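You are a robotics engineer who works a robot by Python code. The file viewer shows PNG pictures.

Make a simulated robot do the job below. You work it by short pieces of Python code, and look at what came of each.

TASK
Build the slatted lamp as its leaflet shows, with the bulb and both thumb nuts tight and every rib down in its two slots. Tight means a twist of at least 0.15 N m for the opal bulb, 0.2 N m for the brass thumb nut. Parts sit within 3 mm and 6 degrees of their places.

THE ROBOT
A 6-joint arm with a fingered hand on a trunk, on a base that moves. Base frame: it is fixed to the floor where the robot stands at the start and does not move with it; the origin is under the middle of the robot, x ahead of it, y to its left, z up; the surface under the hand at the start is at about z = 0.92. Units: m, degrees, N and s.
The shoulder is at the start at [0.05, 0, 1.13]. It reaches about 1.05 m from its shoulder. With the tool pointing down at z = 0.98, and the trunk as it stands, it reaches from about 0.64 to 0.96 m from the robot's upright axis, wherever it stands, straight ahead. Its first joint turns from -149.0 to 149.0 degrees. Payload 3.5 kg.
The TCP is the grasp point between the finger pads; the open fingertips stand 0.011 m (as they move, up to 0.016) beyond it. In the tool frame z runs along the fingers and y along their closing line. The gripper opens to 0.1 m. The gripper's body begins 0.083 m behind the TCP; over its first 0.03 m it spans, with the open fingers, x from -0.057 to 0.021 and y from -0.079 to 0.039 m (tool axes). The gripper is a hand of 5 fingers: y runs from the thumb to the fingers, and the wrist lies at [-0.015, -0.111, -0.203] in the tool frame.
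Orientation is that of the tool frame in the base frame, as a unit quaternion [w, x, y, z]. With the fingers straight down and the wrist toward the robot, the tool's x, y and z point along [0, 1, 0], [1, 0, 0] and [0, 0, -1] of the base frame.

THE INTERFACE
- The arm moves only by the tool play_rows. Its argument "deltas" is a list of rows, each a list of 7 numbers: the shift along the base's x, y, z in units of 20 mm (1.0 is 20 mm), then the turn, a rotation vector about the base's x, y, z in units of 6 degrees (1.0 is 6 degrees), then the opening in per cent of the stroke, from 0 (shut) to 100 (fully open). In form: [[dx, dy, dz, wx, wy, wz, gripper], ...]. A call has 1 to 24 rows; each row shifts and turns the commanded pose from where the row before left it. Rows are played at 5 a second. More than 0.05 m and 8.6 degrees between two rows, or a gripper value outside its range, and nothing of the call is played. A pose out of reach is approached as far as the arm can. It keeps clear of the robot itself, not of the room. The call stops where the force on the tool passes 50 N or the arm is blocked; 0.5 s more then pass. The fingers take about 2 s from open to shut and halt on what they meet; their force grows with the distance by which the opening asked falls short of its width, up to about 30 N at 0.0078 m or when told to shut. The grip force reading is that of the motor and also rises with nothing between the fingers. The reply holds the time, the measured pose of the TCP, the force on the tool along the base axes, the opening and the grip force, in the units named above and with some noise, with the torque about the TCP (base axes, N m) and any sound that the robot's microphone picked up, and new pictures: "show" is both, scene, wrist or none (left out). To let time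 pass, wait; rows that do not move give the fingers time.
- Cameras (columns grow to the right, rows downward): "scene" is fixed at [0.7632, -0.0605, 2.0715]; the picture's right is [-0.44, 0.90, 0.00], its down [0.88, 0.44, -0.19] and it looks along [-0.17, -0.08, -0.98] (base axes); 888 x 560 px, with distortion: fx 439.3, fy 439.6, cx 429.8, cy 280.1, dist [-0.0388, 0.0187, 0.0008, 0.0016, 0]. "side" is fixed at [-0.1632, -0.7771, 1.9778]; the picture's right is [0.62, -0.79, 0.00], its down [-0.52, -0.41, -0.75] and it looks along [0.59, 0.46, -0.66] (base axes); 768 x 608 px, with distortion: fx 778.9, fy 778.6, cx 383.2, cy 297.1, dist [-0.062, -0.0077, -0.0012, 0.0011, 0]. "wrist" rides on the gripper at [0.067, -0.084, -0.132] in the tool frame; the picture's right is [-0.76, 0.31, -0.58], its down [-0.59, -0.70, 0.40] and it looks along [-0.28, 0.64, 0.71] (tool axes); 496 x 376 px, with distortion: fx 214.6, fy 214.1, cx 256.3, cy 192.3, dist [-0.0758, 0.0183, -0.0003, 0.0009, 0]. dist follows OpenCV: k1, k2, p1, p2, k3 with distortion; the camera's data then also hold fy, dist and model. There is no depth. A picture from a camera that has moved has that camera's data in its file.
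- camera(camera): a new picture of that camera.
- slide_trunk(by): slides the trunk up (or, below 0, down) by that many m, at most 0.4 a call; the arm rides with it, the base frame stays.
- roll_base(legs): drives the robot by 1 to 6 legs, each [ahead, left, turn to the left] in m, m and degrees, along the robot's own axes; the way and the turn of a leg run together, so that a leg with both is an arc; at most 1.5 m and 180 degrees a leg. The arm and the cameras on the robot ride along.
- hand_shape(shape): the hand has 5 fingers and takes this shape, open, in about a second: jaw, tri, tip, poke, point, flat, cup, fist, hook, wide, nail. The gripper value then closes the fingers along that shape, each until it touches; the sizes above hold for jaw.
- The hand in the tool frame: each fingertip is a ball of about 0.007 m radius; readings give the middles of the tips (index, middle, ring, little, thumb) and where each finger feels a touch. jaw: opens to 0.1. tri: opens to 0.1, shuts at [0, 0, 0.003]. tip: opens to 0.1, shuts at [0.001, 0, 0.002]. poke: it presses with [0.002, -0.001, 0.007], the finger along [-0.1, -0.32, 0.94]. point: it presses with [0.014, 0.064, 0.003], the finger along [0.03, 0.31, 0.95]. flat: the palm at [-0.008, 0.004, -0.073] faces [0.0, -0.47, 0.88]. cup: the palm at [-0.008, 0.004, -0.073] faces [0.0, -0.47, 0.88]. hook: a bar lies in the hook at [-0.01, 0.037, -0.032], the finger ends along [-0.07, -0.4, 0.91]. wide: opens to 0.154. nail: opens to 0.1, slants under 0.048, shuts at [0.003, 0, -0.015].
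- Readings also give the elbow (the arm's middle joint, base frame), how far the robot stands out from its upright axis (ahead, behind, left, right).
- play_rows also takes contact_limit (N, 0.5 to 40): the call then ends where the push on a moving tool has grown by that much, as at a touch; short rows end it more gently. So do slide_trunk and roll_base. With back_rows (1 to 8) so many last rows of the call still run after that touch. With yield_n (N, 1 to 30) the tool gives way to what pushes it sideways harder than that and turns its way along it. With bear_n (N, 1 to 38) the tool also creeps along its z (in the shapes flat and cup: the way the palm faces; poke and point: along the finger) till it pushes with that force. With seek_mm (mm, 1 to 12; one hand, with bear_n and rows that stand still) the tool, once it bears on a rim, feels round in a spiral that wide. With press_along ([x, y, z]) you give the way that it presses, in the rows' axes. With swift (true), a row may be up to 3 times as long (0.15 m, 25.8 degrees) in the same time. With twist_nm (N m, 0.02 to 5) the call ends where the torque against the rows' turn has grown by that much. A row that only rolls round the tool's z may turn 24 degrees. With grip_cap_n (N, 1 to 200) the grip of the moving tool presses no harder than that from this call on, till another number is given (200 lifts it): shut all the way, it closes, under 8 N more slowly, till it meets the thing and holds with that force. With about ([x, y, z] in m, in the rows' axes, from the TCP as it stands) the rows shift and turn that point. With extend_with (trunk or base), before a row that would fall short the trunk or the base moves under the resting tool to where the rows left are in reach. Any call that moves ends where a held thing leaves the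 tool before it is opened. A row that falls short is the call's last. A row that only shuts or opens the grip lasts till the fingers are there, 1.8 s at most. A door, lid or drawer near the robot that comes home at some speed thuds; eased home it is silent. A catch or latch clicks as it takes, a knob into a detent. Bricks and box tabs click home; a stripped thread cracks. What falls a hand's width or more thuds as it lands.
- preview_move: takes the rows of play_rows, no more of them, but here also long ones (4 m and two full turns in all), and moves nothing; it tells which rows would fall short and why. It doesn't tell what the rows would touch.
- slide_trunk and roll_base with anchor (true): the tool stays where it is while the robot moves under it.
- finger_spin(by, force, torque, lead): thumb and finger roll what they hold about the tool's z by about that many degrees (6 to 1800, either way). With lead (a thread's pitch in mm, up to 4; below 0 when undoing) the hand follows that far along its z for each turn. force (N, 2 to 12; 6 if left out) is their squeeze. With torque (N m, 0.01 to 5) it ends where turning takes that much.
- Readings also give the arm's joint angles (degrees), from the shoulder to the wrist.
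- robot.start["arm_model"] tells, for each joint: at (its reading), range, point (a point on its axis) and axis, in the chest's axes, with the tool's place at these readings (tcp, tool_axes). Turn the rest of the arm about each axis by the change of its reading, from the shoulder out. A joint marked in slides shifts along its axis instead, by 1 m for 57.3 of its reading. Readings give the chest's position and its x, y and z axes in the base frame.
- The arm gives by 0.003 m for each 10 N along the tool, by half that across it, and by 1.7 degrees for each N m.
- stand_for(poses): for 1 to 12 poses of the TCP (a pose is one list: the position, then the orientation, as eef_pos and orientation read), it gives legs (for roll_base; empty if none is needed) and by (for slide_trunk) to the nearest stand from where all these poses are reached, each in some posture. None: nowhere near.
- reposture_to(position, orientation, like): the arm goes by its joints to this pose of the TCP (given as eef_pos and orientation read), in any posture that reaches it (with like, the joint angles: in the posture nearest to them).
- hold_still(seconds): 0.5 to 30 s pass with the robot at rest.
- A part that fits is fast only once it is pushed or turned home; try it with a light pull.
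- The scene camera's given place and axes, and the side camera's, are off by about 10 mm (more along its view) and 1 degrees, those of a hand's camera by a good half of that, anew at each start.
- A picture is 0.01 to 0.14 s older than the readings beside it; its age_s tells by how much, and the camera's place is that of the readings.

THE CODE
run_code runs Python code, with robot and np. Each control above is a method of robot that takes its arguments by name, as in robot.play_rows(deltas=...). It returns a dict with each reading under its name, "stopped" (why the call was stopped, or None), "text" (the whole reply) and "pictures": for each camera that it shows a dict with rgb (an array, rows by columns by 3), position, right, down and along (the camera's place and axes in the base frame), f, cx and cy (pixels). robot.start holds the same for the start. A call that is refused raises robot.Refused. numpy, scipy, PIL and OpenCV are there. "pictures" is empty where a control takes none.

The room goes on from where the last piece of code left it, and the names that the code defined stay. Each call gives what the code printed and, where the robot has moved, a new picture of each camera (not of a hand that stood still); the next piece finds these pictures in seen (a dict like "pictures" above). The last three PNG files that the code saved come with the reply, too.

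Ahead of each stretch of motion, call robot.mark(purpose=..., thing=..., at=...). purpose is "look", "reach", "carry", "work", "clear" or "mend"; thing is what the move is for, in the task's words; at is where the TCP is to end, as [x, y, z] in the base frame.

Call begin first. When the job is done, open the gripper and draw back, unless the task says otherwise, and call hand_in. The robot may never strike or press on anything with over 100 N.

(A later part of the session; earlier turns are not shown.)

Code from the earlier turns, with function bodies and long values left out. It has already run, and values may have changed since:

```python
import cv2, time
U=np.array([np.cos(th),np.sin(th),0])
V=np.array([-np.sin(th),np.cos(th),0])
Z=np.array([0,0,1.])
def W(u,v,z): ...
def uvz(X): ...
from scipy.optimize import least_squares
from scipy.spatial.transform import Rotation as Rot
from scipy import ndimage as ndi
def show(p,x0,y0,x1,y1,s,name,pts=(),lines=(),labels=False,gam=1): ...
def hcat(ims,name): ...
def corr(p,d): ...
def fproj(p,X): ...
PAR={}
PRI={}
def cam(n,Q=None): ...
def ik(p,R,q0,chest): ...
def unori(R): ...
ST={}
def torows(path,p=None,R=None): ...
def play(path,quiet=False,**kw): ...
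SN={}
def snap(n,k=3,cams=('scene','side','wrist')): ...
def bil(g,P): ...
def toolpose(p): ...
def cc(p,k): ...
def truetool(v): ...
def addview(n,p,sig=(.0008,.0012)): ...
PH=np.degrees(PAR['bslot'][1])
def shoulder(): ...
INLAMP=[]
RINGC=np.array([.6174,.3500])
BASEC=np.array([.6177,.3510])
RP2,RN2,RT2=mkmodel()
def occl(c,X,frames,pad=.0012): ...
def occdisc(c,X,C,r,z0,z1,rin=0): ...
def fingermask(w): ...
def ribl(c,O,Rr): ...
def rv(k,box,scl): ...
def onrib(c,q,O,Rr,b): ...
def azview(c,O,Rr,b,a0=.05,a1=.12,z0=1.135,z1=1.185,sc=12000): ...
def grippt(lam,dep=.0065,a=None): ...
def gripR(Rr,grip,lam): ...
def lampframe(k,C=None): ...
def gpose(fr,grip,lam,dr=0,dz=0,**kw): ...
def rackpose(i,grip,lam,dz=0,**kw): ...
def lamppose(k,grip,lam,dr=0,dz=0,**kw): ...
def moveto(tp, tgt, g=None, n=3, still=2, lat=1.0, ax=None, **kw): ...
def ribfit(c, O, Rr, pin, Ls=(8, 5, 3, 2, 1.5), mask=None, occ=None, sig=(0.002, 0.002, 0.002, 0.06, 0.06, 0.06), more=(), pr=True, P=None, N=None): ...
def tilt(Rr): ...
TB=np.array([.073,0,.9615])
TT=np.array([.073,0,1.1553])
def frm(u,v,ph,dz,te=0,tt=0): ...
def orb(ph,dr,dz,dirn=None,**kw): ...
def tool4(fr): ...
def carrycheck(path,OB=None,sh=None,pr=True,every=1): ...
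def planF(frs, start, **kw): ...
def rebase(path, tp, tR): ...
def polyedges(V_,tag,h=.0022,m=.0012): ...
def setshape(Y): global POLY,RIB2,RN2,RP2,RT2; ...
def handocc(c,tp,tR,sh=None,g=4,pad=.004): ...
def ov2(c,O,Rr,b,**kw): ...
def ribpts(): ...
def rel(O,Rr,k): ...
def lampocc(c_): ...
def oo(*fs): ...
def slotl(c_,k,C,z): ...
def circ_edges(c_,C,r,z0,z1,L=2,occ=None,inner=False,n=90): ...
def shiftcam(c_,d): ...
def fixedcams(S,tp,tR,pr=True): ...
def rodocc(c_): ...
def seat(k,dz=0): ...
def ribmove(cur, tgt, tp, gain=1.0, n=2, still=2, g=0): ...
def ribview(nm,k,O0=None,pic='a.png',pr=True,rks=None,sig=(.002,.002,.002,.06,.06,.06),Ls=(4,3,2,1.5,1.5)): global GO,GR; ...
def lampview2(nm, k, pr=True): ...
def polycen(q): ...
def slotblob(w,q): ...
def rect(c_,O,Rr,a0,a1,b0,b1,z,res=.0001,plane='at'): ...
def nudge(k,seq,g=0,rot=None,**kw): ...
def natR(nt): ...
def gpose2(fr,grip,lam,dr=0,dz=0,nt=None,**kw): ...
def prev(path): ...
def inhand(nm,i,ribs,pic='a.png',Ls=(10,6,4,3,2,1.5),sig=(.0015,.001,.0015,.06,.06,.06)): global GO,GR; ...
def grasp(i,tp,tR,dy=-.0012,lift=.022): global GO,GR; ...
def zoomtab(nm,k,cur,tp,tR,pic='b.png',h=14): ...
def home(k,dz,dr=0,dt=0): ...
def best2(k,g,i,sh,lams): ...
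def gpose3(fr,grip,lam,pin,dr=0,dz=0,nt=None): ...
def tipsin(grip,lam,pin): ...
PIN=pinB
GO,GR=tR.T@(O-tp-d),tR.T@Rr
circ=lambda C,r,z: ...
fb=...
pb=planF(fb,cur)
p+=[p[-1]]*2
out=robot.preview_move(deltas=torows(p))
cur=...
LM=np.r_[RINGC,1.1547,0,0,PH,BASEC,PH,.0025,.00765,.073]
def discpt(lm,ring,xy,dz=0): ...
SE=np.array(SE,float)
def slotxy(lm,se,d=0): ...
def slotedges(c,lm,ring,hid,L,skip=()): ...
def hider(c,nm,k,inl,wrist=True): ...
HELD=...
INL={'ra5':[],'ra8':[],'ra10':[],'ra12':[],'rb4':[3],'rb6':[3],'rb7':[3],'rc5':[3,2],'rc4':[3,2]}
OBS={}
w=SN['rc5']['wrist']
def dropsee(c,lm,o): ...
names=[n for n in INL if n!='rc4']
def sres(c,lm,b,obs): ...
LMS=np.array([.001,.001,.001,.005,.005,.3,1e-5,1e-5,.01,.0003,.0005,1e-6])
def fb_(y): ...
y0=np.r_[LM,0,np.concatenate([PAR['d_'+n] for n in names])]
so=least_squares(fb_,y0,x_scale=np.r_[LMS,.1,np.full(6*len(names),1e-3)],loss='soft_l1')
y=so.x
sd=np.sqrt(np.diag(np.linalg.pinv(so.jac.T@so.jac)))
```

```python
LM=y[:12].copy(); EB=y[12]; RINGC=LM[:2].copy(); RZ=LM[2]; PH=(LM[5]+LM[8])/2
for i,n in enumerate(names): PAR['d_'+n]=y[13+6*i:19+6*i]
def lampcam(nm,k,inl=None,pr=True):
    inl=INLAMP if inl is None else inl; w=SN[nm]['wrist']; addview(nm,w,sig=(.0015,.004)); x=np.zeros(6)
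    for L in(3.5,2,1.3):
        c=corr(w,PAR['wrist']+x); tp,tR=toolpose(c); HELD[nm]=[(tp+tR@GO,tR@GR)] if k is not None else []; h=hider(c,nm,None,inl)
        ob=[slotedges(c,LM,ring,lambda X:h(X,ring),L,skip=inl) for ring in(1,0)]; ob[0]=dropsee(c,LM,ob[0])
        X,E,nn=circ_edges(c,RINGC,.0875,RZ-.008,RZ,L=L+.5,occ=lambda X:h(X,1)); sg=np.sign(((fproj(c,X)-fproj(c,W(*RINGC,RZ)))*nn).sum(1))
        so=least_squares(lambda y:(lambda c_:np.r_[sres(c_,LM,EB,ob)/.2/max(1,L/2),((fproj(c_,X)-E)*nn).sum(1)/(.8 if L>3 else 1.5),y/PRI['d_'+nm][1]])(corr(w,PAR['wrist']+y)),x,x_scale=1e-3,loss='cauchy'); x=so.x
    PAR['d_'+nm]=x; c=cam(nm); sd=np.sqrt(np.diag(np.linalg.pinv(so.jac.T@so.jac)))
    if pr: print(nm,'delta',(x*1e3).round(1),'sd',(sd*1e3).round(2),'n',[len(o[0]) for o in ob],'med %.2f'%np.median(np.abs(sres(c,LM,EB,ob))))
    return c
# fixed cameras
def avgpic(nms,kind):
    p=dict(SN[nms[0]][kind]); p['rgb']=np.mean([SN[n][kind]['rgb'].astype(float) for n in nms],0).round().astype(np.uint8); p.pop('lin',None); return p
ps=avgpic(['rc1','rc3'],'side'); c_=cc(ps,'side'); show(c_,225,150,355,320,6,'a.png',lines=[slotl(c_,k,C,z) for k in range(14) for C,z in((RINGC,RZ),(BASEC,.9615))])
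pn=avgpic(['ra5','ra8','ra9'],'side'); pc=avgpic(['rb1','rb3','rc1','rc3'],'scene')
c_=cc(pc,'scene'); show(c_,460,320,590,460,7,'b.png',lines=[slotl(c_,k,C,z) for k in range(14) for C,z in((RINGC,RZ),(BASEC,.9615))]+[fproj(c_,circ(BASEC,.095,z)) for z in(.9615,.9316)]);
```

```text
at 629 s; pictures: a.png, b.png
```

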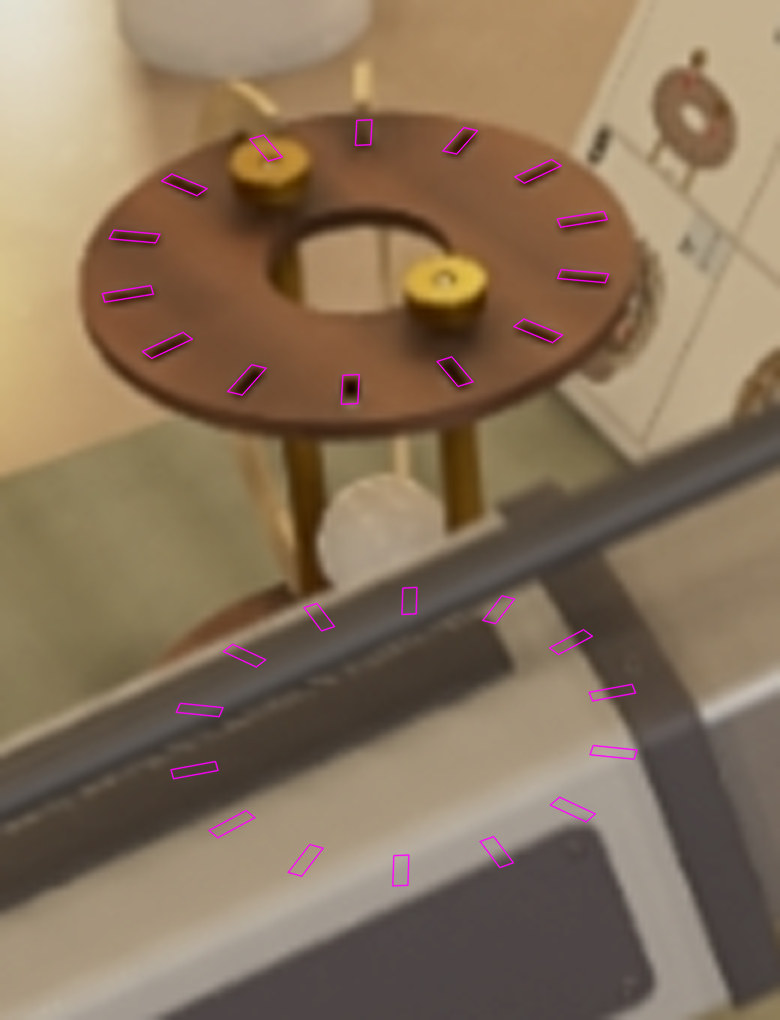

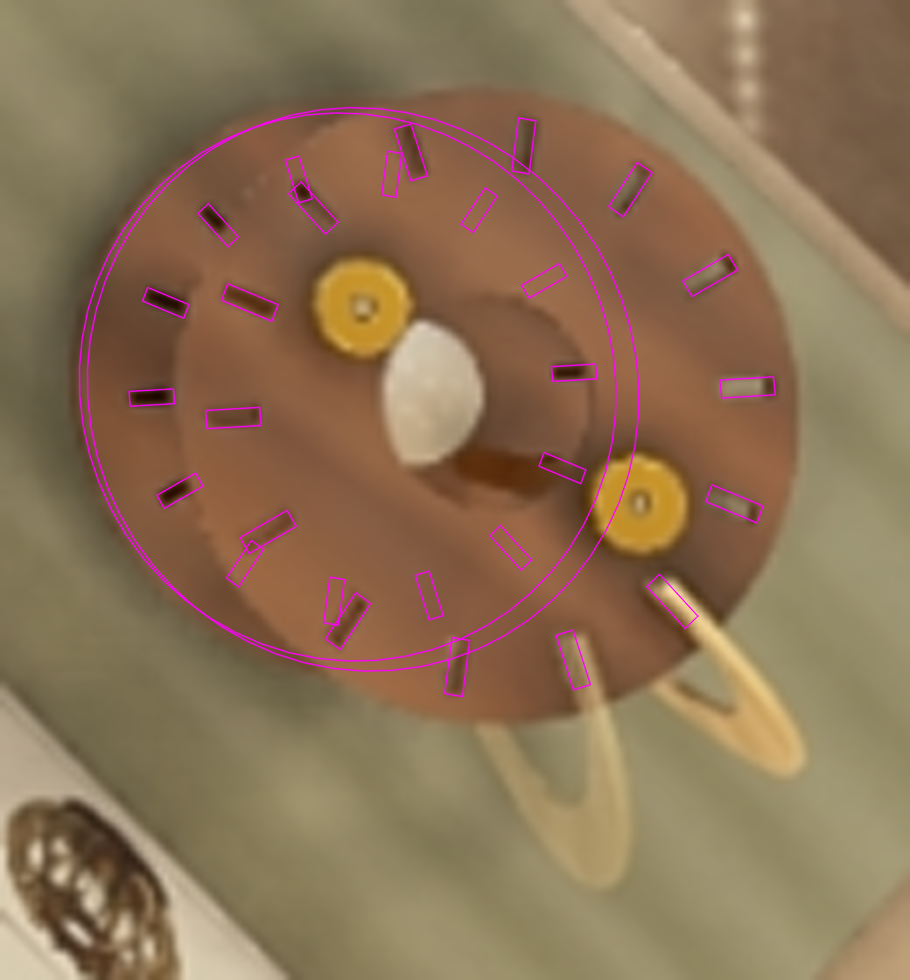

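```python
def blobs(c_,C,z,ks):
    A=[];B=[]
    for k in ks:
        O,Rr=lampframe(k,C); X=O+Rr@[.073,0,z]; b=slotblob(c_,fproj(c_,np.array([O+Rr@[.073+a*.0095,b_*.0045,z] for a,b_ in((1,1),(1,-1),(-1,-1),(-1,1))])))
        if b is not None: A.append(X); B.append(b)
    return np.array(A),np.array(B)
FIX={}
for kind,p,rk,bk in(('side',pn,[0,1,4,5,6,7,8,10,11,12,13],[4,5,6,7,8,9,10,11,12,13,0]),('scene',pc,[1,0,13,12],[10,11,12,13,5])):
    x=np.zeros(7)
    for it in range(2):
        c_=corr(p,PAR[kind]+x[:6]); A1,B1=blobs(c_,RINGC,RZ,rk); A2,B2=blobs(c_,BASEC,.9615,bk); X,E,nn=circ_edges(c_,RINGC,.0875,RZ-.008,RZ,occ=lambda X:occl(c_,X,[lampframe(2),lampframe(3)],pad=.005)); sg=np.sign(((fproj(c_,X)-fproj(c_,X).mean(0))*nn).sum(1))
        f=lambda y:(lambda c2:np.r_[(fproj(c2,A1)-B1).ravel()/.2,(fproj(c2,A2)-B2).ravel()/.15,(((fproj(c2,X)-E)*nn).sum(1)+y[6]*sg)/.4,y[:6]/np.r_[[.01]*3,[.01]*3]])(corr(p,PAR[kind]+y[:6]))
        if it==0: print(kind,'before: ring',(B1-fproj(c_,A1)).mean(0).round(2),'base',(B2-fproj(c_,A2)).mean(0).round(2))
        x=least_squares(f,x,x_scale=[1e-3]*6+[.1],loss='cauchy').x
    c_=corr(p,PAR[kind]+x[:6]); FIX[kind]=PAR[kind]+x[:6]; print(kind,(x*1e3).round(1),'ring',(B1-fproj(c_,A1)).mean(0).round(2),(B1-fproj(c_,A1)).std(0).round(2),'base',(B2-fproj(c_,A2)).mean(0).round(2),(B2-fproj(c_,A2)).std(0).round(2),'outline',np.median(np.abs(((fproj(c_,X)-E)*nn).sum(1)+x[6]*sg)).round(2))
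```

```text
side before: ring [0.13 0.37] base [-0.03  0.03]
side [ 3.8 -1.1 -7.1  0.2  1.6  4.  59.1] ring [-0.03 -0.15] [0.43 0.5 ] base [ 0.05 -0.07] [0.25 0.17] outline 0.09
scene before: ring [0.25 0.17] base [-0.42 -0.36]
scene [ -4.3   0.1   1.9   0.4  -5.7  -0.5 166. ] ring [0.42 0.32] [0.28 0.32] base [ 0.2  -0.16] [0.36 0.43] outline 0.11
at 629 s; pictures: none, as the robot has not moved
```

```python
def fixedcams(S,tp=None,tR=None,pr=False): return [corr(S[k],FIX[k]) for k in('scene','side')]
def rel(O,Rr,k,pr=True):
    out=[]
    for T,C,z in((TB+[0,0,-.009],BASEC,.9615-.009),(TT+[0,0,-.009],RINGC,RZ-.009)):
        F=lampframe(k,C); out.append(((F[1].T@(O+Rr@T-F[0]))-[.073,0,z])*1e3)
    rv=np.degrees(Rot.from_matrix(lampframe(k)[1].T@Rr).as_rotvec())
    if pr: print('   bottom (r,t,z) mm',out[0].round(2),' top',out[1].round(2),' rot (e,t,z)',rv.round(2))
    return out,rv
def lampocc(c_,inl=None,hole=0.):
    inl=INLAMP if inl is None else inl
    def f(X):
        # the ring hides a point unless the ray goes through its hole at both faces; tabs below a surface are hidden too
        o=occdisc(c_,X,W(*RINGC,0),.089,RZ-.0085,RZ,.0275)|occl(c_,X,[lampframe(k) for k in inl],pad=.002)
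        return o|(X[:,2]<.962)
    return f
def ribview(nm,k,inl=None,pic='a.png',sig=(.0012,.0008,.0012,.03,.04,.06),Ls=(4,3,2,1.5,1.5),use=(0,1),G=None,pr=True):
    S=SN[nm]; w=S['wrist']; inl=INLAMP if inl is None else inl
    c=lampcam(nm,k,inl,pr); tp,tR=truetool(nm); go,gr=G or (GO,GR); O0,R0=tp+tR@go,tR@gr
    if pr: print(' prior',end=''); rel(O0,R0,k)
    cams=fixedcams(S); M=fingermask(w); sh=np.array(S['sh']) if 'sh' in S else shoulder()
    O,Rr,DD=ribfit(c,O0,R0,PIN,Ls=Ls,sig=sig,mask=M,occ=oo(lampocc(c,inl),rodocc(c)),more=[(cams[j],None,oo(lampocc(cams[j],inl),rodocc(cams[j]),handocc(cams[j],tp,tR,sh))) for j in use],pr=pr); rel(O,Rr,k)
    if pic:
        ims=[]; q=fproj(c,O+np.array([[.073,0,.96],[.15,0,1.06],[.073,0,1.16]])@Rr.T); m=q.mean(0); h=max(np.abs(q-m).max()+15,70); sl=lambda c_:[slotl(c_,k,BASEC,.9615),slotl(c_,k,RINGC,RZ)]
        ims.append(show(w,m[0]-h,m[1]-h,m[0]+h,m[1]+h,380/h,None,lines=ribl(c,O,Rr)+sl(c),pts=DD[0][2]))
        for n_,j in enumerate(use):
            c_=cams[j]; h=(45,70)[j]; q=fproj(c_,O+Rr@[.1,0,1.07])[0]; ims.append(show(c_,q[0]-h*.7,q[1]-h,q[0]+h*.7,q[1]+h,380/h,None,lines=ribl(c_,O,Rr)+sl(c_),pts=DD[1+n_][2]))
        hcat(ims,pic)
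    return (O,Rr),tp,tR
G1=(GO.copy(),GR.copy()); P1=PIN.copy()
for nm,k,inl,dz,pin in(('ra10',3,[],.0085,grippt(30)),('ra12',3,[],0,grippt(30)),('rb6',2,[3],.0085,grippt(22)),('rb7',2,[3],0,grippt(22))):
    PIN=pin; tp_,tR_=truetool(nm); O,Rr=seat(k,dz); GO,GR=tR_.T@(O-tp_),tR_.T@Rr; print(nm); ribview(nm,k,inl,pic=None,pr=False,sig=(.002,.002,.002,.06,.06,.06))
GO,GR=G1; PIN=P1
for use in((0,),(1,),(0,1)): cur,tp,tR=ribview('rc5',1,use=use)
```

```text
ra10
   bottom (r,t,z) mm [-0.38 -0.31  8.45]  top [-0.91 -0.52  8.59]  rot (e,t,z) [-0.1  -0.    0.42]
ra12
   bottom (r,t,z) mm [ 0.26 -0.31  0.08]  top [-0.16  0.09  0.21]  rot (e,t,z) [-0.28  0.03  1.03]
rb6
   bottom (r,t,z) mm [-0.5   0.59  8.96]  top [-0.84 -0.11  9.1 ]  rot (e,t,z) [ 0.   -0.04  0.27]
rb7
   bottom (r,t,z) mm [-0.44  0.04  0.11]  top [0.75 0.27 0.25]  rot (e,t,z) [-0.26  0.42  2.8 ]
rc5 delta [ 1.5 -0.7  1.3 -4.2 -1.2  4.4] sd [0.14 0.14 0.09 0.78 0.99 0.53] n [93, 0] med 0.09
 prior   bottom (r,t,z) mm [ 3.1   1.1  13.58]  top [ 1.51 -0.33 13.71]  rot (e,t,z) [ 0.21 -0.5   0.35]
rib fit: shift mm [-1.14 -0.45  0.43] turn deg (about e,t,z) [-0.1   0.09  0.09] n [32, 79] med 0.26 sd [0.74 0.5  0.76 0.17 0.45 0.5 ]
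   bottom (r,t,z) mm [ 1.61  0.25 14.  ]  top [ 0.34 -0.83 14.13]  rot (e,t,z) [ 0.1  -0.41  0.44]
rc5 delta [ 1.5 -0.7  1.3 -4.2 -1.2  4.4] sd [0.14 0.14 0.09 0.78 0.99 0.53] n [93, 0] med 0.09
 prior   bottom (r,t,z) mm [ 3.1   1.1  13.58]  top [ 1.51 -0.33 13.71]  rot (e,t,z) [ 0.21 -0.5   0.35]
rib fit: shift mm [-0.46  0.11 -0.07] turn deg (about e,t,z) [-0.27 -0.15  0.45] n [33, 49] med 0.29 sd [0.53 0.33 0.44 0.12 0.6  0.37]
   bottom (r,t,z) mm [ 3.21  0.17 13.49]  top [ 1.11 -0.35 13.62]  rot (e,t,z) [-0.07 -0.65  0.81]
rc5 delta [ 1.5 -0.7  1.3 -4.2 -1.2  4.4] sd [0.14 0.14 0.09 0.78 0.99 0.53] n [93, 0] med 0.09
 prior   bottom (r,t,z) mm [ 3.1   1.1  13.58]  top [ 1.51 -0.33 13.71]  rot (e,t,z) [ 0.21 -0.5   0.35]
rib fit: shift mm [-1.12 -0.39  0.38] turn deg (about e,t,z) [-0.21  0.14  0.19] n [32, 79, 51] med 0.30 sd [0.57 0.41 0.6  0.11 0.36 0.34]
   bottom (r,t,z) mm [ 1.48 -0.12 13.95]  top [ 0.34 -0.82 14.09]  rot (e,t,z) [-0.01 -0.37  0.55]
at 629 s; pictures: a.png
```

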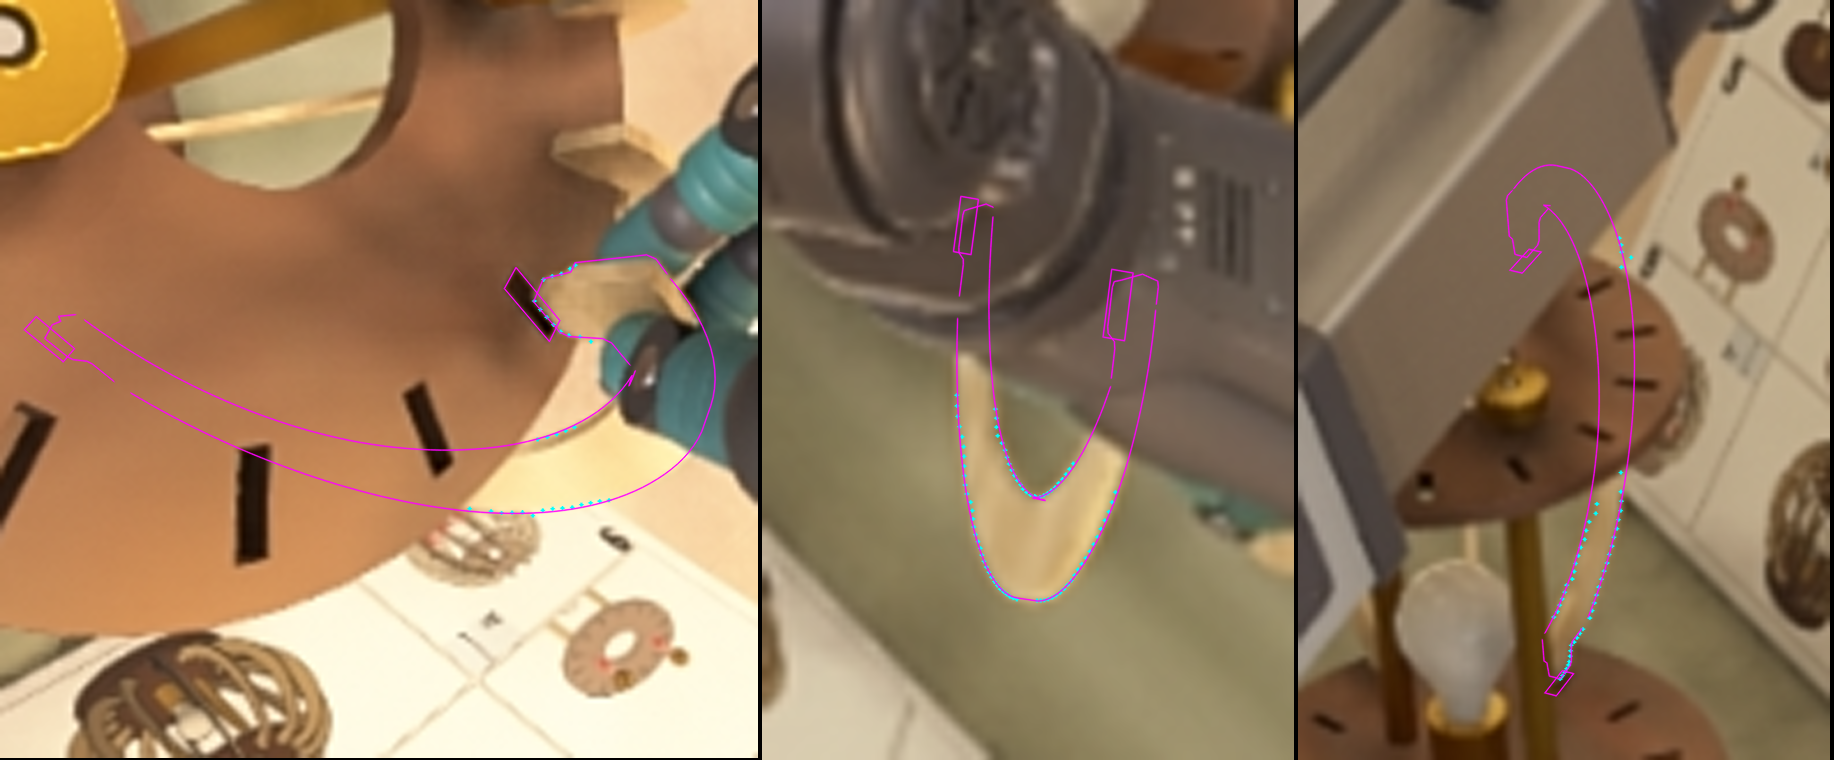

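```python
def seat(k,dz=0,rb=0,tb=0,rt=0,tt=0,yaw=0):
    Ft,Fb=lampframe(k,RINGC),lampframe(k,BASEC); t=Ft[0]+Ft[1]@(TT+np.array([rt,tt,0])*1e-3); b=Fb[0]+Fb[1]@(TB+np.array([rb,tb,0])*1e-3); z=(t-b)/np.linalg.norm(t-b); e=Rot.from_rotvec(Z*np.radians(yaw)).apply(Ft[1][:,0]); e=e-z*(e@z); e/=np.linalg.norm(e); Rr=np.array([e,np.cross(z,e),z]).T
    return t+Z*dz-Rr@TT,Rr
GO,GR=tR.T@(cur[0]-tp),tR.T@cur[1]
r=play(ribmove(cur,seat(1,.011,rb=-.3,tb=-.25,rt=-.2,tt=-.05),tp,n=1,still=3)); snap('rc6'); cur,tp,tR=ribview('rc6',1); print(r['fingertips'])
```

```text
move mm [-0.8  0.4 -3. ] deg [-0.43  0.15 -0.55]
t 629.4 uvz [0.679  0.3933 1.1784] ori [126.79   0.12 -21.61] F [-1.  -0.5  0.3] T [-0.01  0.01 -0.02] w 0.0002 gf 12.2 q [-6.4, 105.6, 0.0, 8.2, 40.5, -92.0, -102.1]  
  > mean force: [0.21, -0.19, -0.07]
  > touch: [[0.0087, 0.0013, 0.0017], [-0.0093, 0.0008, 0.0045], -, -, [-0.0013, -0.0028, 0.0026]]
  > joints allow a turn about the tool's z of: [230.0, -50.0]
   err mm [-0.4 -0.5 -1.5]
rc6 delta [ 1.8  2.3  1.7 -7.9 -1.4  0.3] sd [0.14 0.15 0.08 0.8  0.98 0.53] n [91, 0] med 0.08
 prior   bottom (r,t,z) mm [-1.26  0.92 11.37]  top [-0.54  0.1  11.51]  rot (e,t,z) [0.03 0.18 0.07]
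rib fit: shift mm [ 0.06 -0.09  0.21] turn deg (about e,t,z) [-0.13  0.01  0.08] n [30, 77, 47] med 0.35 sd [0.36 0.24 0.38 0.11 0.26 0.28]
   bottom (r,t,z) mm [-1.24  0.35 11.59]  top [-0.48 -0.04 11.73]  rot (e,t,z) [-0.1   0.19  0.16]
[[0.0086, 0.0056, 0.0017], [-0.0092, 0.0056, 0.0033], [-0.0238, -0.0205, -0.0551], [-0.0328, -0.0162, -0.0637], [-0.0004, -0.0075, 0.0026]]
at 629 s; pictures: scene, wrist, side, a.png
```

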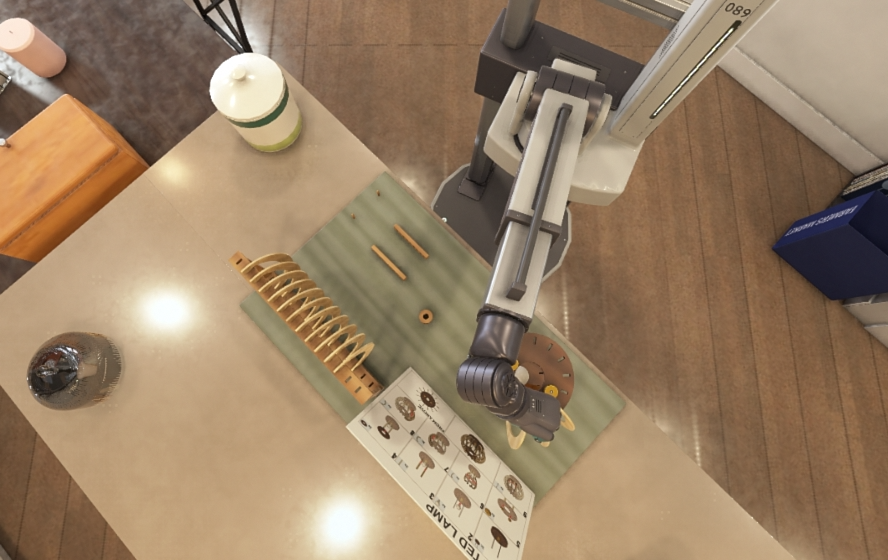

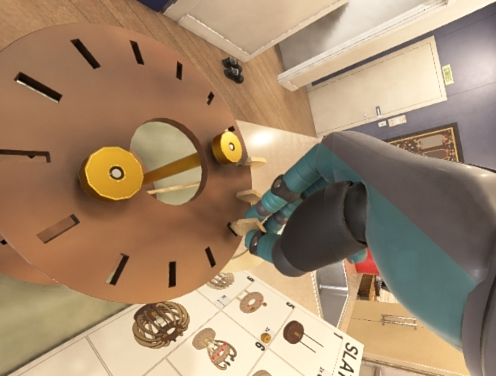

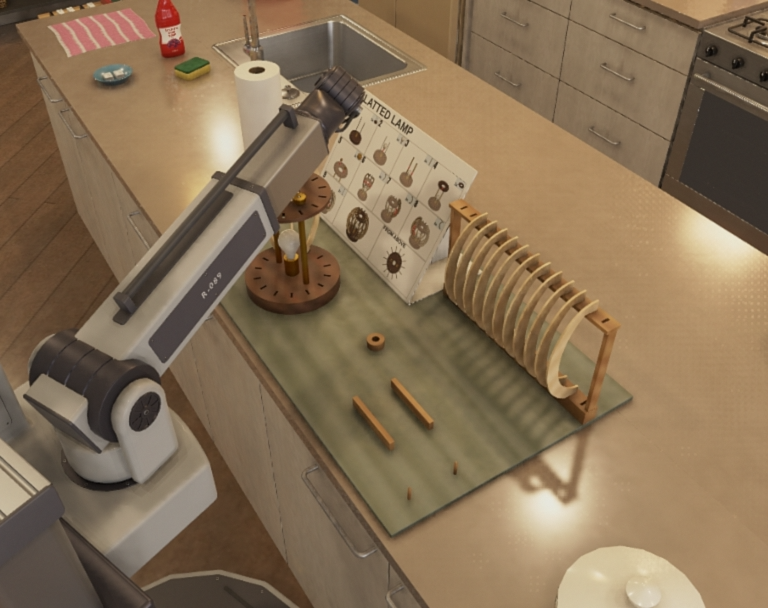

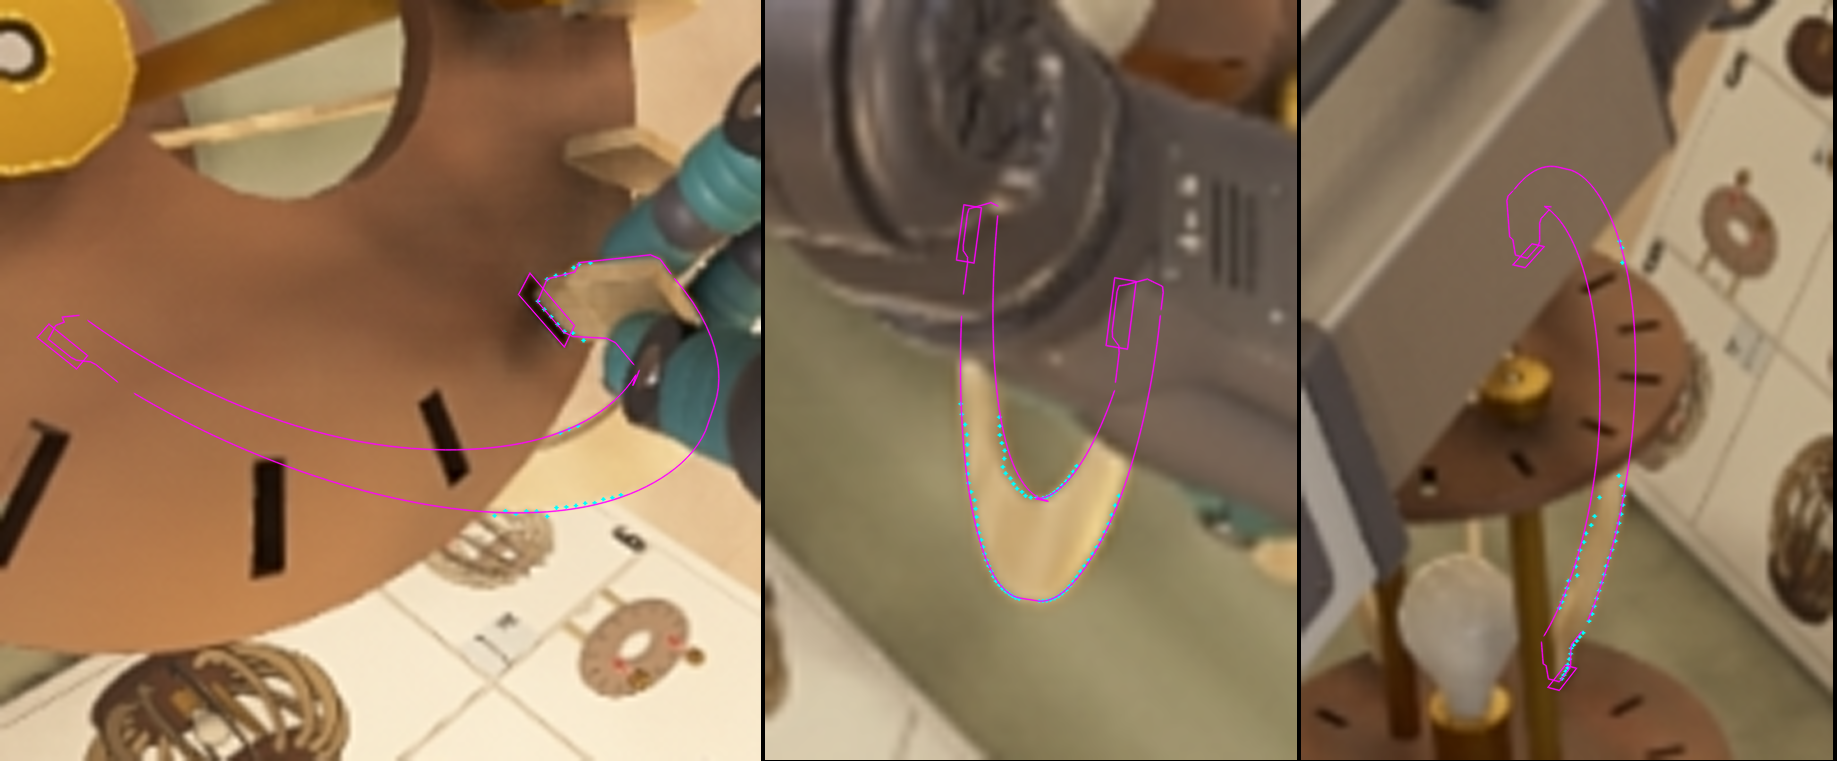

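```python
def enter(k,cur,tp,z0,z1=.0086,**kw):
    p=ribmove(cur,seat(k,z0,**kw),tp,n=1,still=1); c0,Rc,_=p[-1]; d=z0-z1
    return play(p+[(c0-Z*d*f,Rc,0) for f in(.5,1,1,1)])
GO,GR=tR.T@(cur[0]-tp),tR.T@cur[1]
r=enter(1,cur,tp,.0112,tb=-.15,tt=-.1,rb=-.3); snap('rc7'); cur,tp,tR=ribview('rc7',1)
```

```text
move mm [ 0.4  0.2 -0.4] deg [-0.03 -0.19 -0.16]
t 630.7 uvz [0.6792 0.3935 1.1771] ori [126.44  -0.54 -21.72] F [0.1 0.3 2.4] T [0.01 0.03 0.03] w 0.0002 gf 11.6 q [-6.6, 105.5, 0.0, 8.1, 39.8, -91.5, -101.8]  
  > mean force: [0.07, 0.06, 1.94]
  > touch: [[0.0089, 0.0014, 0.0022], [-0.0092, 0.0014, 0.004], -, -, [-0.0009, -0.0029, 0.0029]]
  > joints allow a turn about the tool's z of: [230.0, -50.0]
   err mm [-0.6 -0.5  0.1]
rc7 delta [ 1.5  1.3  0.8 -6.3 -1.9  0.9] sd [0.13 0.12 0.08 0.72 0.92 0.49] n [97, 0] med 0.08
 prior   bottom (r,t,z) mm [-0.47 -1.62 10.31]  top [-0.37 -0.13 10.44]  rot (e,t,z) [-0.65 -0.   -0.38]
rib fit: shift mm [ 0.01 -0.09  0.45] turn deg (about e,t,z) [-0.09  0.07  0.28] n [27, 83, 50] med 0.36 sd [0.38 0.28 0.47 0.1  0.27 0.27]
   bottom (r,t,z) mm [-0.72 -2.05 10.78]  top [-0.38 -0.28 10.9 ]  rot (e,t,z) [-0.74  0.07 -0.09]
at 631 s; pictures: scene, wrist, side, a.png
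```

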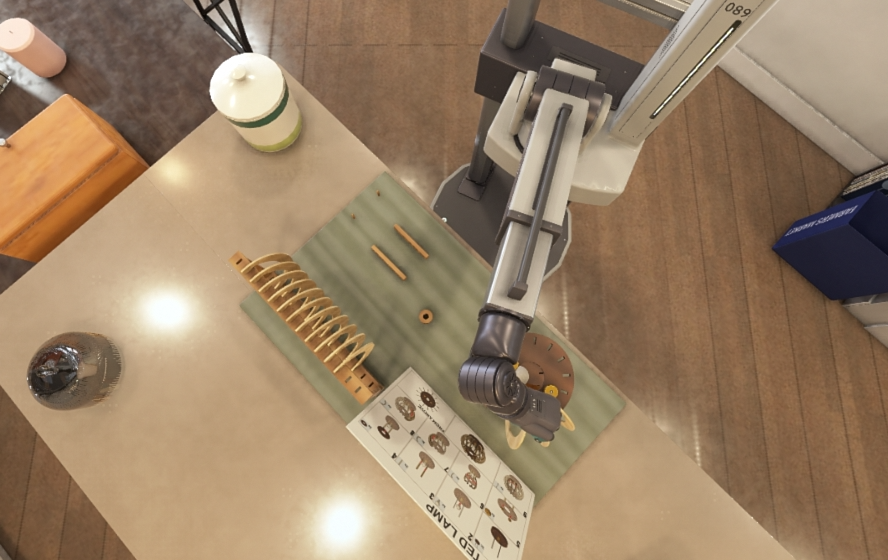

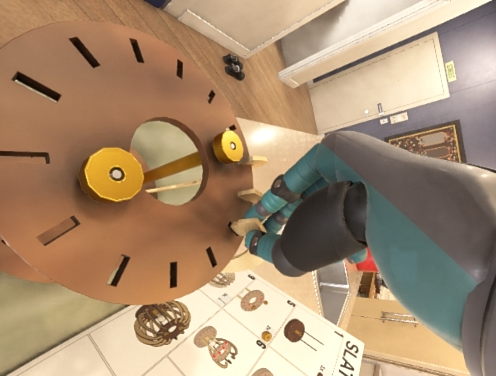

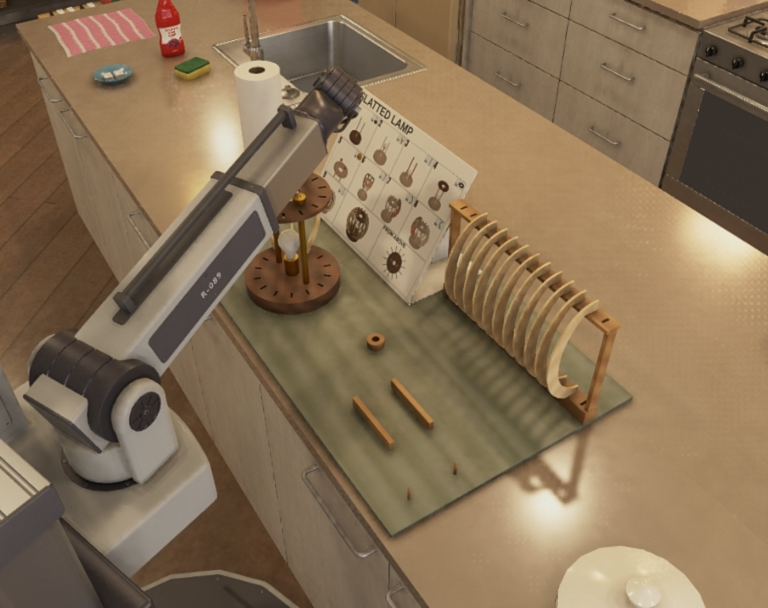

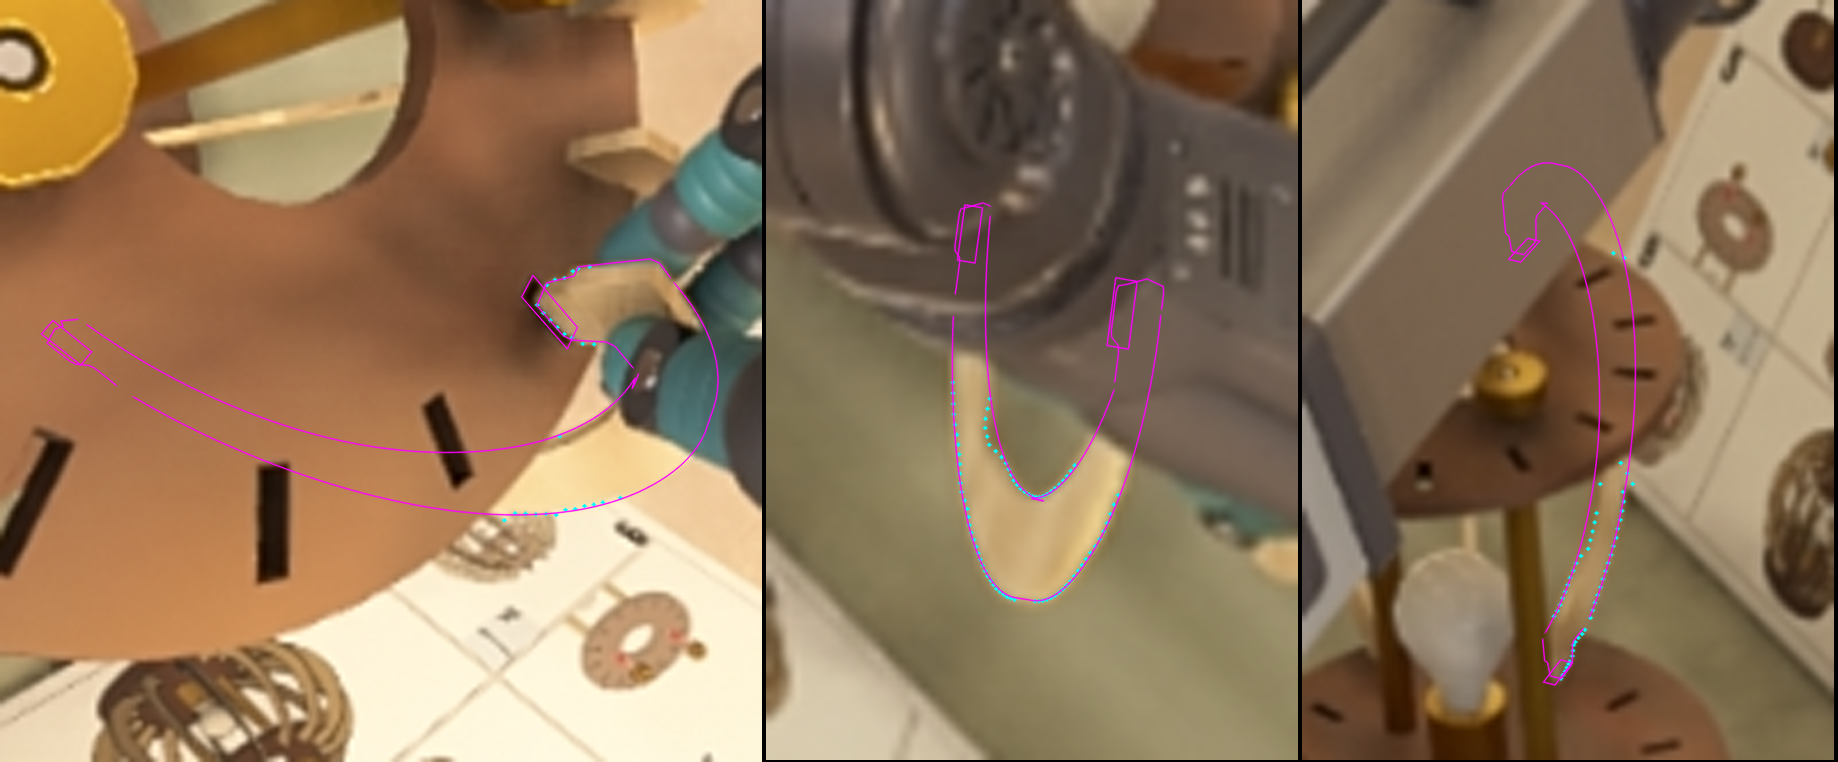

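```python
print(unori(ST['cR']).round(2),unori(ST['R']).round(2),unori(tR).round(2))
qc=ik(ST['cp'],ST['cR'],ST['q'],ST['chest']); qm=ik(ST['p'],ST['R'],ST['q'],ST['chest']); qt=ik(tp,tR,ST['q'],ST['chest']); print(qc.round(2),qm.round(2),qt.round(2),ST['q'],sep='\n')
for nm in('ra5','ra6','ra7','ra8','ra9','ra10','ra11','ra12','rb4','rb5','rb6','rb7','rc5','rc6','rc7'):
    r_=SN[nm]['r']; p_,R_=truetool(nm); print(nm,r_['joint angles'],ik(p_,R_,np.array(r_['joint angles']),ST['chest']).round(2),unori(R_).round(2))
```

```text
[126.68  -0.23 -21.64] [126.44  -0.54 -21.72] [126.79  -0.35 -21.77]
[  -6.37  105.6     0.      8.1    40.22  -91.81 -102.04]
[  -6.47  105.7     0.      8.     39.85  -91.55 -101.79]
[  -6.54  105.69    0.      8.17   40.11  -91.71 -102.02]
[  -6.6  105.5    0.     8.1   39.8  -91.5 -101.8]
ra5 [-36.3, 104.5, 0.0, 9.0, -43.6, -94.9, 32.1] [-36.39 104.76   0.     8.98 -43.69 -94.91  31.84] [  6.76  -1.28 -27.79]
ra6 [-36.0, 104.2, 0.0, 9.2, -43.2, -95.1, 32.3] [-36.03 104.4    0.     9.04 -43.15 -95.07  32.09] [  6.6   -2.   -27.65]
ra7 [-36.0, 104.0, 0.0, 9.1, -42.8, -95.0, 32.6] [-36.06 104.28   0.     9.03 -42.72 -95.02  32.35] [  6.71  -2.3  -27.29]
ra8 [-35.3, 104.7, 0.0, 9.2, -40.6, -95.1, 32.9] [-35.32 104.9    0.     9.12 -40.73 -95.1   32.64] [  6.68  -3.37 -25.41]
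ra9 [-35.7, 104.4, 0.0, 9.2, -41.9, -95.4, 33.5] [-35.67 104.65   0.     9.05 -41.8  -95.35  33.18] [  5.88  -2.65 -26.1 ]
ra10 [-35.6, 104.2, 0.0, 9.2, -41.8, -95.2, 33.5] [-35.66 104.41   0.     9.07 -41.92 -95.18  33.24] [  5.88  -2.6  -26.25]
ra11 [-35.7, 103.5, 0.0, 9.1, -41.8, -94.7, 34.1] [-35.72 103.73   0.     8.96 -41.79 -94.73  33.89] [  5.8   -2.62 -26.11]
ra12 [-35.7, 103.4, 0.0, 9.1, -41.8, -94.6, 34.1] [-35.77 103.62   0.     8.97 -41.87 -94.67  33.87] [  5.87  -2.6  -26.22]
rb4 [-31.2, 104.2, 0.0, 12.1, -42.6, -106.4, 52.8] [ -31.36  104.38    0.     11.98  -42.79 -106.36   52.57] [-21.03  -1.02 -21.78]
rb5 [-31.2, 103.7, 0.0, 12.4, -43.2, -107.3, 53.8] [ -31.18  103.92    0.     12.29  -43.12 -107.3    53.54] [-22.67  -0.91 -22.35]
rb6 [-31.2, 103.5, 0.0, 12.3, -43.1, -107.2, 54.0] [ -31.35  103.72    0.     12.24  -43.3  -107.19   53.71] [-22.68  -0.7  -22.43]
rb7 [-31.3, 102.8, 0.0, 12.3, -43.0, -106.7, 54.5] [ -31.42  103.01    0.     12.16  -43.18 -106.68   54.24] [-22.66  -0.66 -22.42]
rc5 [-6.2, 105.7, 0.0, 8.2, 40.9, -92.1, -102.8] [  -6.21  105.86    0.      8.32   40.98  -92.38 -102.94] [127.59   0.19 -22.14]
rc6 [-6.4, 105.6, 0.0, 8.2, 40.5, -92.0, -102.1] [  -6.33  105.67    0.      8.29   40.79  -92.29 -102.29] [127.09   0.25 -21.6 ]
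rc7 [-6.6, 105.5, 0.0, 8.1, 39.8, -91.5, -101.8] [  -6.54  105.69    0.      8.17   40.11  -91.71 -102.02] [126.79  -0.35 -21.77]
at 631 s; pictures: none, as the robot has not moved
```

```python
steps=[('ra5','ra6',(1.3,.1,-4.5),(.07,.76,-.52)),('ra7','ra8',(.9,0,3),(2.18,1.26,-.41)),('ra8','ra9',(-1,-.4,-.9),(-.88,-.86,-.56)),('ra9','ra10',(.45,0,-2),(0,0,0)),('ra10','ra11',(-.25,.72,-8.8),(0,0,0)),('rb4','rb5',(1.3,.9,-3.5),(-.82,-.2,-1.46)),('rb5','rb6',(-.2,.46,-2.3),(0,0,0)),('rb6','rb7',(.2,.35,-9.25),(0,0,0)),('rc5','rc6',(-.8,.4,-3),(-.43,.15,-.55)),('rc6','rc7',(.4,.2,-3),(-.03,-.19,-.16))]
for nm in('ra6','ra7','ra9','ra11','rb5'):
    k,inl=(3,[]) if nm[1]=='a' else (2,[3]); Gs=(GO,GR); p_,R_=truetool(nm); O,Rr=seat(k,.01); GO,GR=R_.T@(O-p_),R_.T@Rr; lampcam(nm,k,inl,pr=False); GO,GR=Gs
ix=[0,3,4,5,6]
for a,b,dp,dr in steps:
    pa,Ra=truetool(a); pb,Rb=truetool(b); qa0=np.array(SN[a]['r']['joint angles']); qa=ik(pa,Ra,qa0,ST['chest']); qb=ik(pb,Rb,qa0,ST['chest'])
    qc=ik(pa+W(*dp)*1e-3,Rot.from_rotvec(np.radians(W(*dr))).as_matrix()@Ra,qa,ST['chest'])
    print(a,b,'cmd',(qc-qa)[ix].round(2),'cam',(qb-qa)[ix].round(2),'read',(np.array(SN[b]['r']['joint angles'])-qa0)[ix].round(1),'| pos err',(uvz(pb-pa)*1e3-dp).round(2),'rot err',(np.degrees(uvz(Rot.from_matrix(Rb@Ra.T).as_rotvec()))-dr).round(2))
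```

```text
ra5 ra6 cmd [ 0.29  0.14  0.61 -0.3   0.25] cam [ 0.27  0.1   0.38 -0.23  0.25] read [ 0.3  0.2  0.4 -0.2  0.2] | pos err [ 0.16 -0.69 -0.77] rot err [-0.18 -0.16  0.01]
ra7 ra8 cmd [ 0.78 -0.    2.34  0.1   0.38] cam [ 0.8   0.07  2.11 -0.06  0.32] read [ 0.7  0.1  2.2 -0.1  0.3] | pos err [ 1.   -0.28  0.09] rot err [-0.29 -0.04 -0.14]
ra8 ra9 cmd [-0.44  0.01 -1.37 -0.36  0.57] cam [-0.43 -0.03 -1.22 -0.3   0.54] read [-0.4  0.  -1.3 -0.3  0.6] | pos err [-0.49 -0.15 -0.18] rot err [0.12 0.08 0.08]
ra9 ra10 cmd [ 0.03 -0.01  0.02  0.16  0.1 ] cam [ 0.1  -0.02  0.04  0.21  0.05] read [0.1 0.  0.1 0.2 0. ] | pos err [ 0.51 -0.44 -0.09] rot err [ 0.01 -0.    0.01]
ra10 ra11 cmd [-0.06 -0.1   0.03  0.54  0.56] cam [-0.12 -0.09  0.04  0.44  0.58] read [-0.1 -0.1  0.   0.5  0.6] | pos err [-0.6   0.38  0.48] rot err [ 0.    0.03 -0.02]
rb4 rb5 cmd [-0.1   0.28 -0.73 -0.9   1.06] cam [ 0.01  0.3  -0.59 -0.92  0.98] read [ 0.   0.3 -0.6 -0.9  1. ] | pos err [ 0.54 -0.51  0.26] rot err [ 0.07  0.13 -0.04]
rb5 rb6 cmd [-0.04 -0.02  0.04  0.11  0.16] cam [ 0.   -0.04  0.08  0.09  0.16] read [ 0.  -0.1  0.1  0.1  0.2] | pos err [-0.07 -0.54  0.18] rot err [ 0.03  0.03 -0.04]
rb6 rb7 cmd [-0.01 -0.1   0.16  0.54  0.54] cam [-0.06 -0.08  0.12  0.51  0.53] read [-0.1  0.   0.1  0.5  0.5] | pos err [-0.21  0.62  0.74] rot err [-0.   -0.04  0.04]
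rc5 rc6 cmd [-0.21 -0.07 -0.49  0.3   0.58] cam [-0.12 -0.03 -0.19  0.09  0.66] read [-0.2  0.  -0.4  0.1  0.7] | pos err [-0.26 -0.07  0.38] rot err [0.14 0.32 0.07]
rc6 rc7 cmd [-0.05 -0.07 -0.16  0.42 -0.13] cam [-0.21 -0.12 -0.69  0.57  0.26] read [-0.2 -0.1 -0.7  0.5  0.3] | pos err [-0.41 -0.12  1.73] rot err [-0.31 -0.29 -0.37]
at 631 s; pictures: none, as the robot has not moved
```

```python
ims=[];ims2=[]
for nm in('rc5','rc6','rc7'):
    c=cam(nm); ims.append(show(SN[nm]['wrist'],218,210,262,246,14,None))
    im=rect(c,*lampframe(1,RINGC),.060,.090,-.008,.014,RZ,res=.00005); im=im[::-1].copy()
    for t in(-.00247,.00247): y_=int((.014-t)/.00005); im[y_,::6]=(255,0,255)
    for a in(.073-.0076,.073+.0076): im[::6,int((a-.06)/.00005)]=(255,0,255)
    ims2.append(im)
hcat(ims,'a.png'); hcat(ims2,'b.png')
c=cam('rc7'); F=lampframe(1,RINGC); print((F[1].T@(c['position']-F[0])-[.073,0,RZ]).round(4))
print(RP2[RT2=='t'].round(4).tolist()); print(RP2[RT2=='b'].round(4).tolist())
```

```text
[-0.1046 -0.0892  0.1207]
[[0.0878, 1.1553], [0.0856, 1.1553], [0.0834, 1.1553], [0.0812, 1.1553], [0.0798, 1.1541], [0.0795, 1.1517], [0.0791, 1.1494], [0.0788, 1.147], [0.0774, 1.1458], [0.0752, 1.1458], [0.073, 1.1458], [0.0708, 1.1458], [0.0686, 1.1458], [0.0672, 1.147], [0.0669, 1.1494], [0.0665, 1.1517], [0.0662, 1.1541], [0.064, 1.1565], [0.064, 1.159], [0.064, 1.1615], [0.064, 1.164], [0.064, 1.1666], [0.064, 1.1691], [0.064, 1.1716], [0.0652, 1.1728], [0.069, 1.1728]]
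[[0.0898, 0.9622], [0.0869, 0.9622], [0.0841, 0.9622], [0.0812, 0.9622], [0.0798, 0.961], [0.0795, 0.9586], [0.0791, 0.9561], [0.0788, 0.9537], [0.0774, 0.9525], [0.0752, 0.9525], [0.073, 0.9525], [0.0708, 0.9525], [0.0686, 0.9525], [0.0672, 0.9537], [0.0669, 0.9561], [0.0665, 0.9586], [0.0662, 0.961], [0.064, 0.9634], [0.064, 0.9661], [0.064, 0.9688], [0.064, 0.9714], [0.064, 0.9741]]
at 631 s; pictures: a.png, b.png
```

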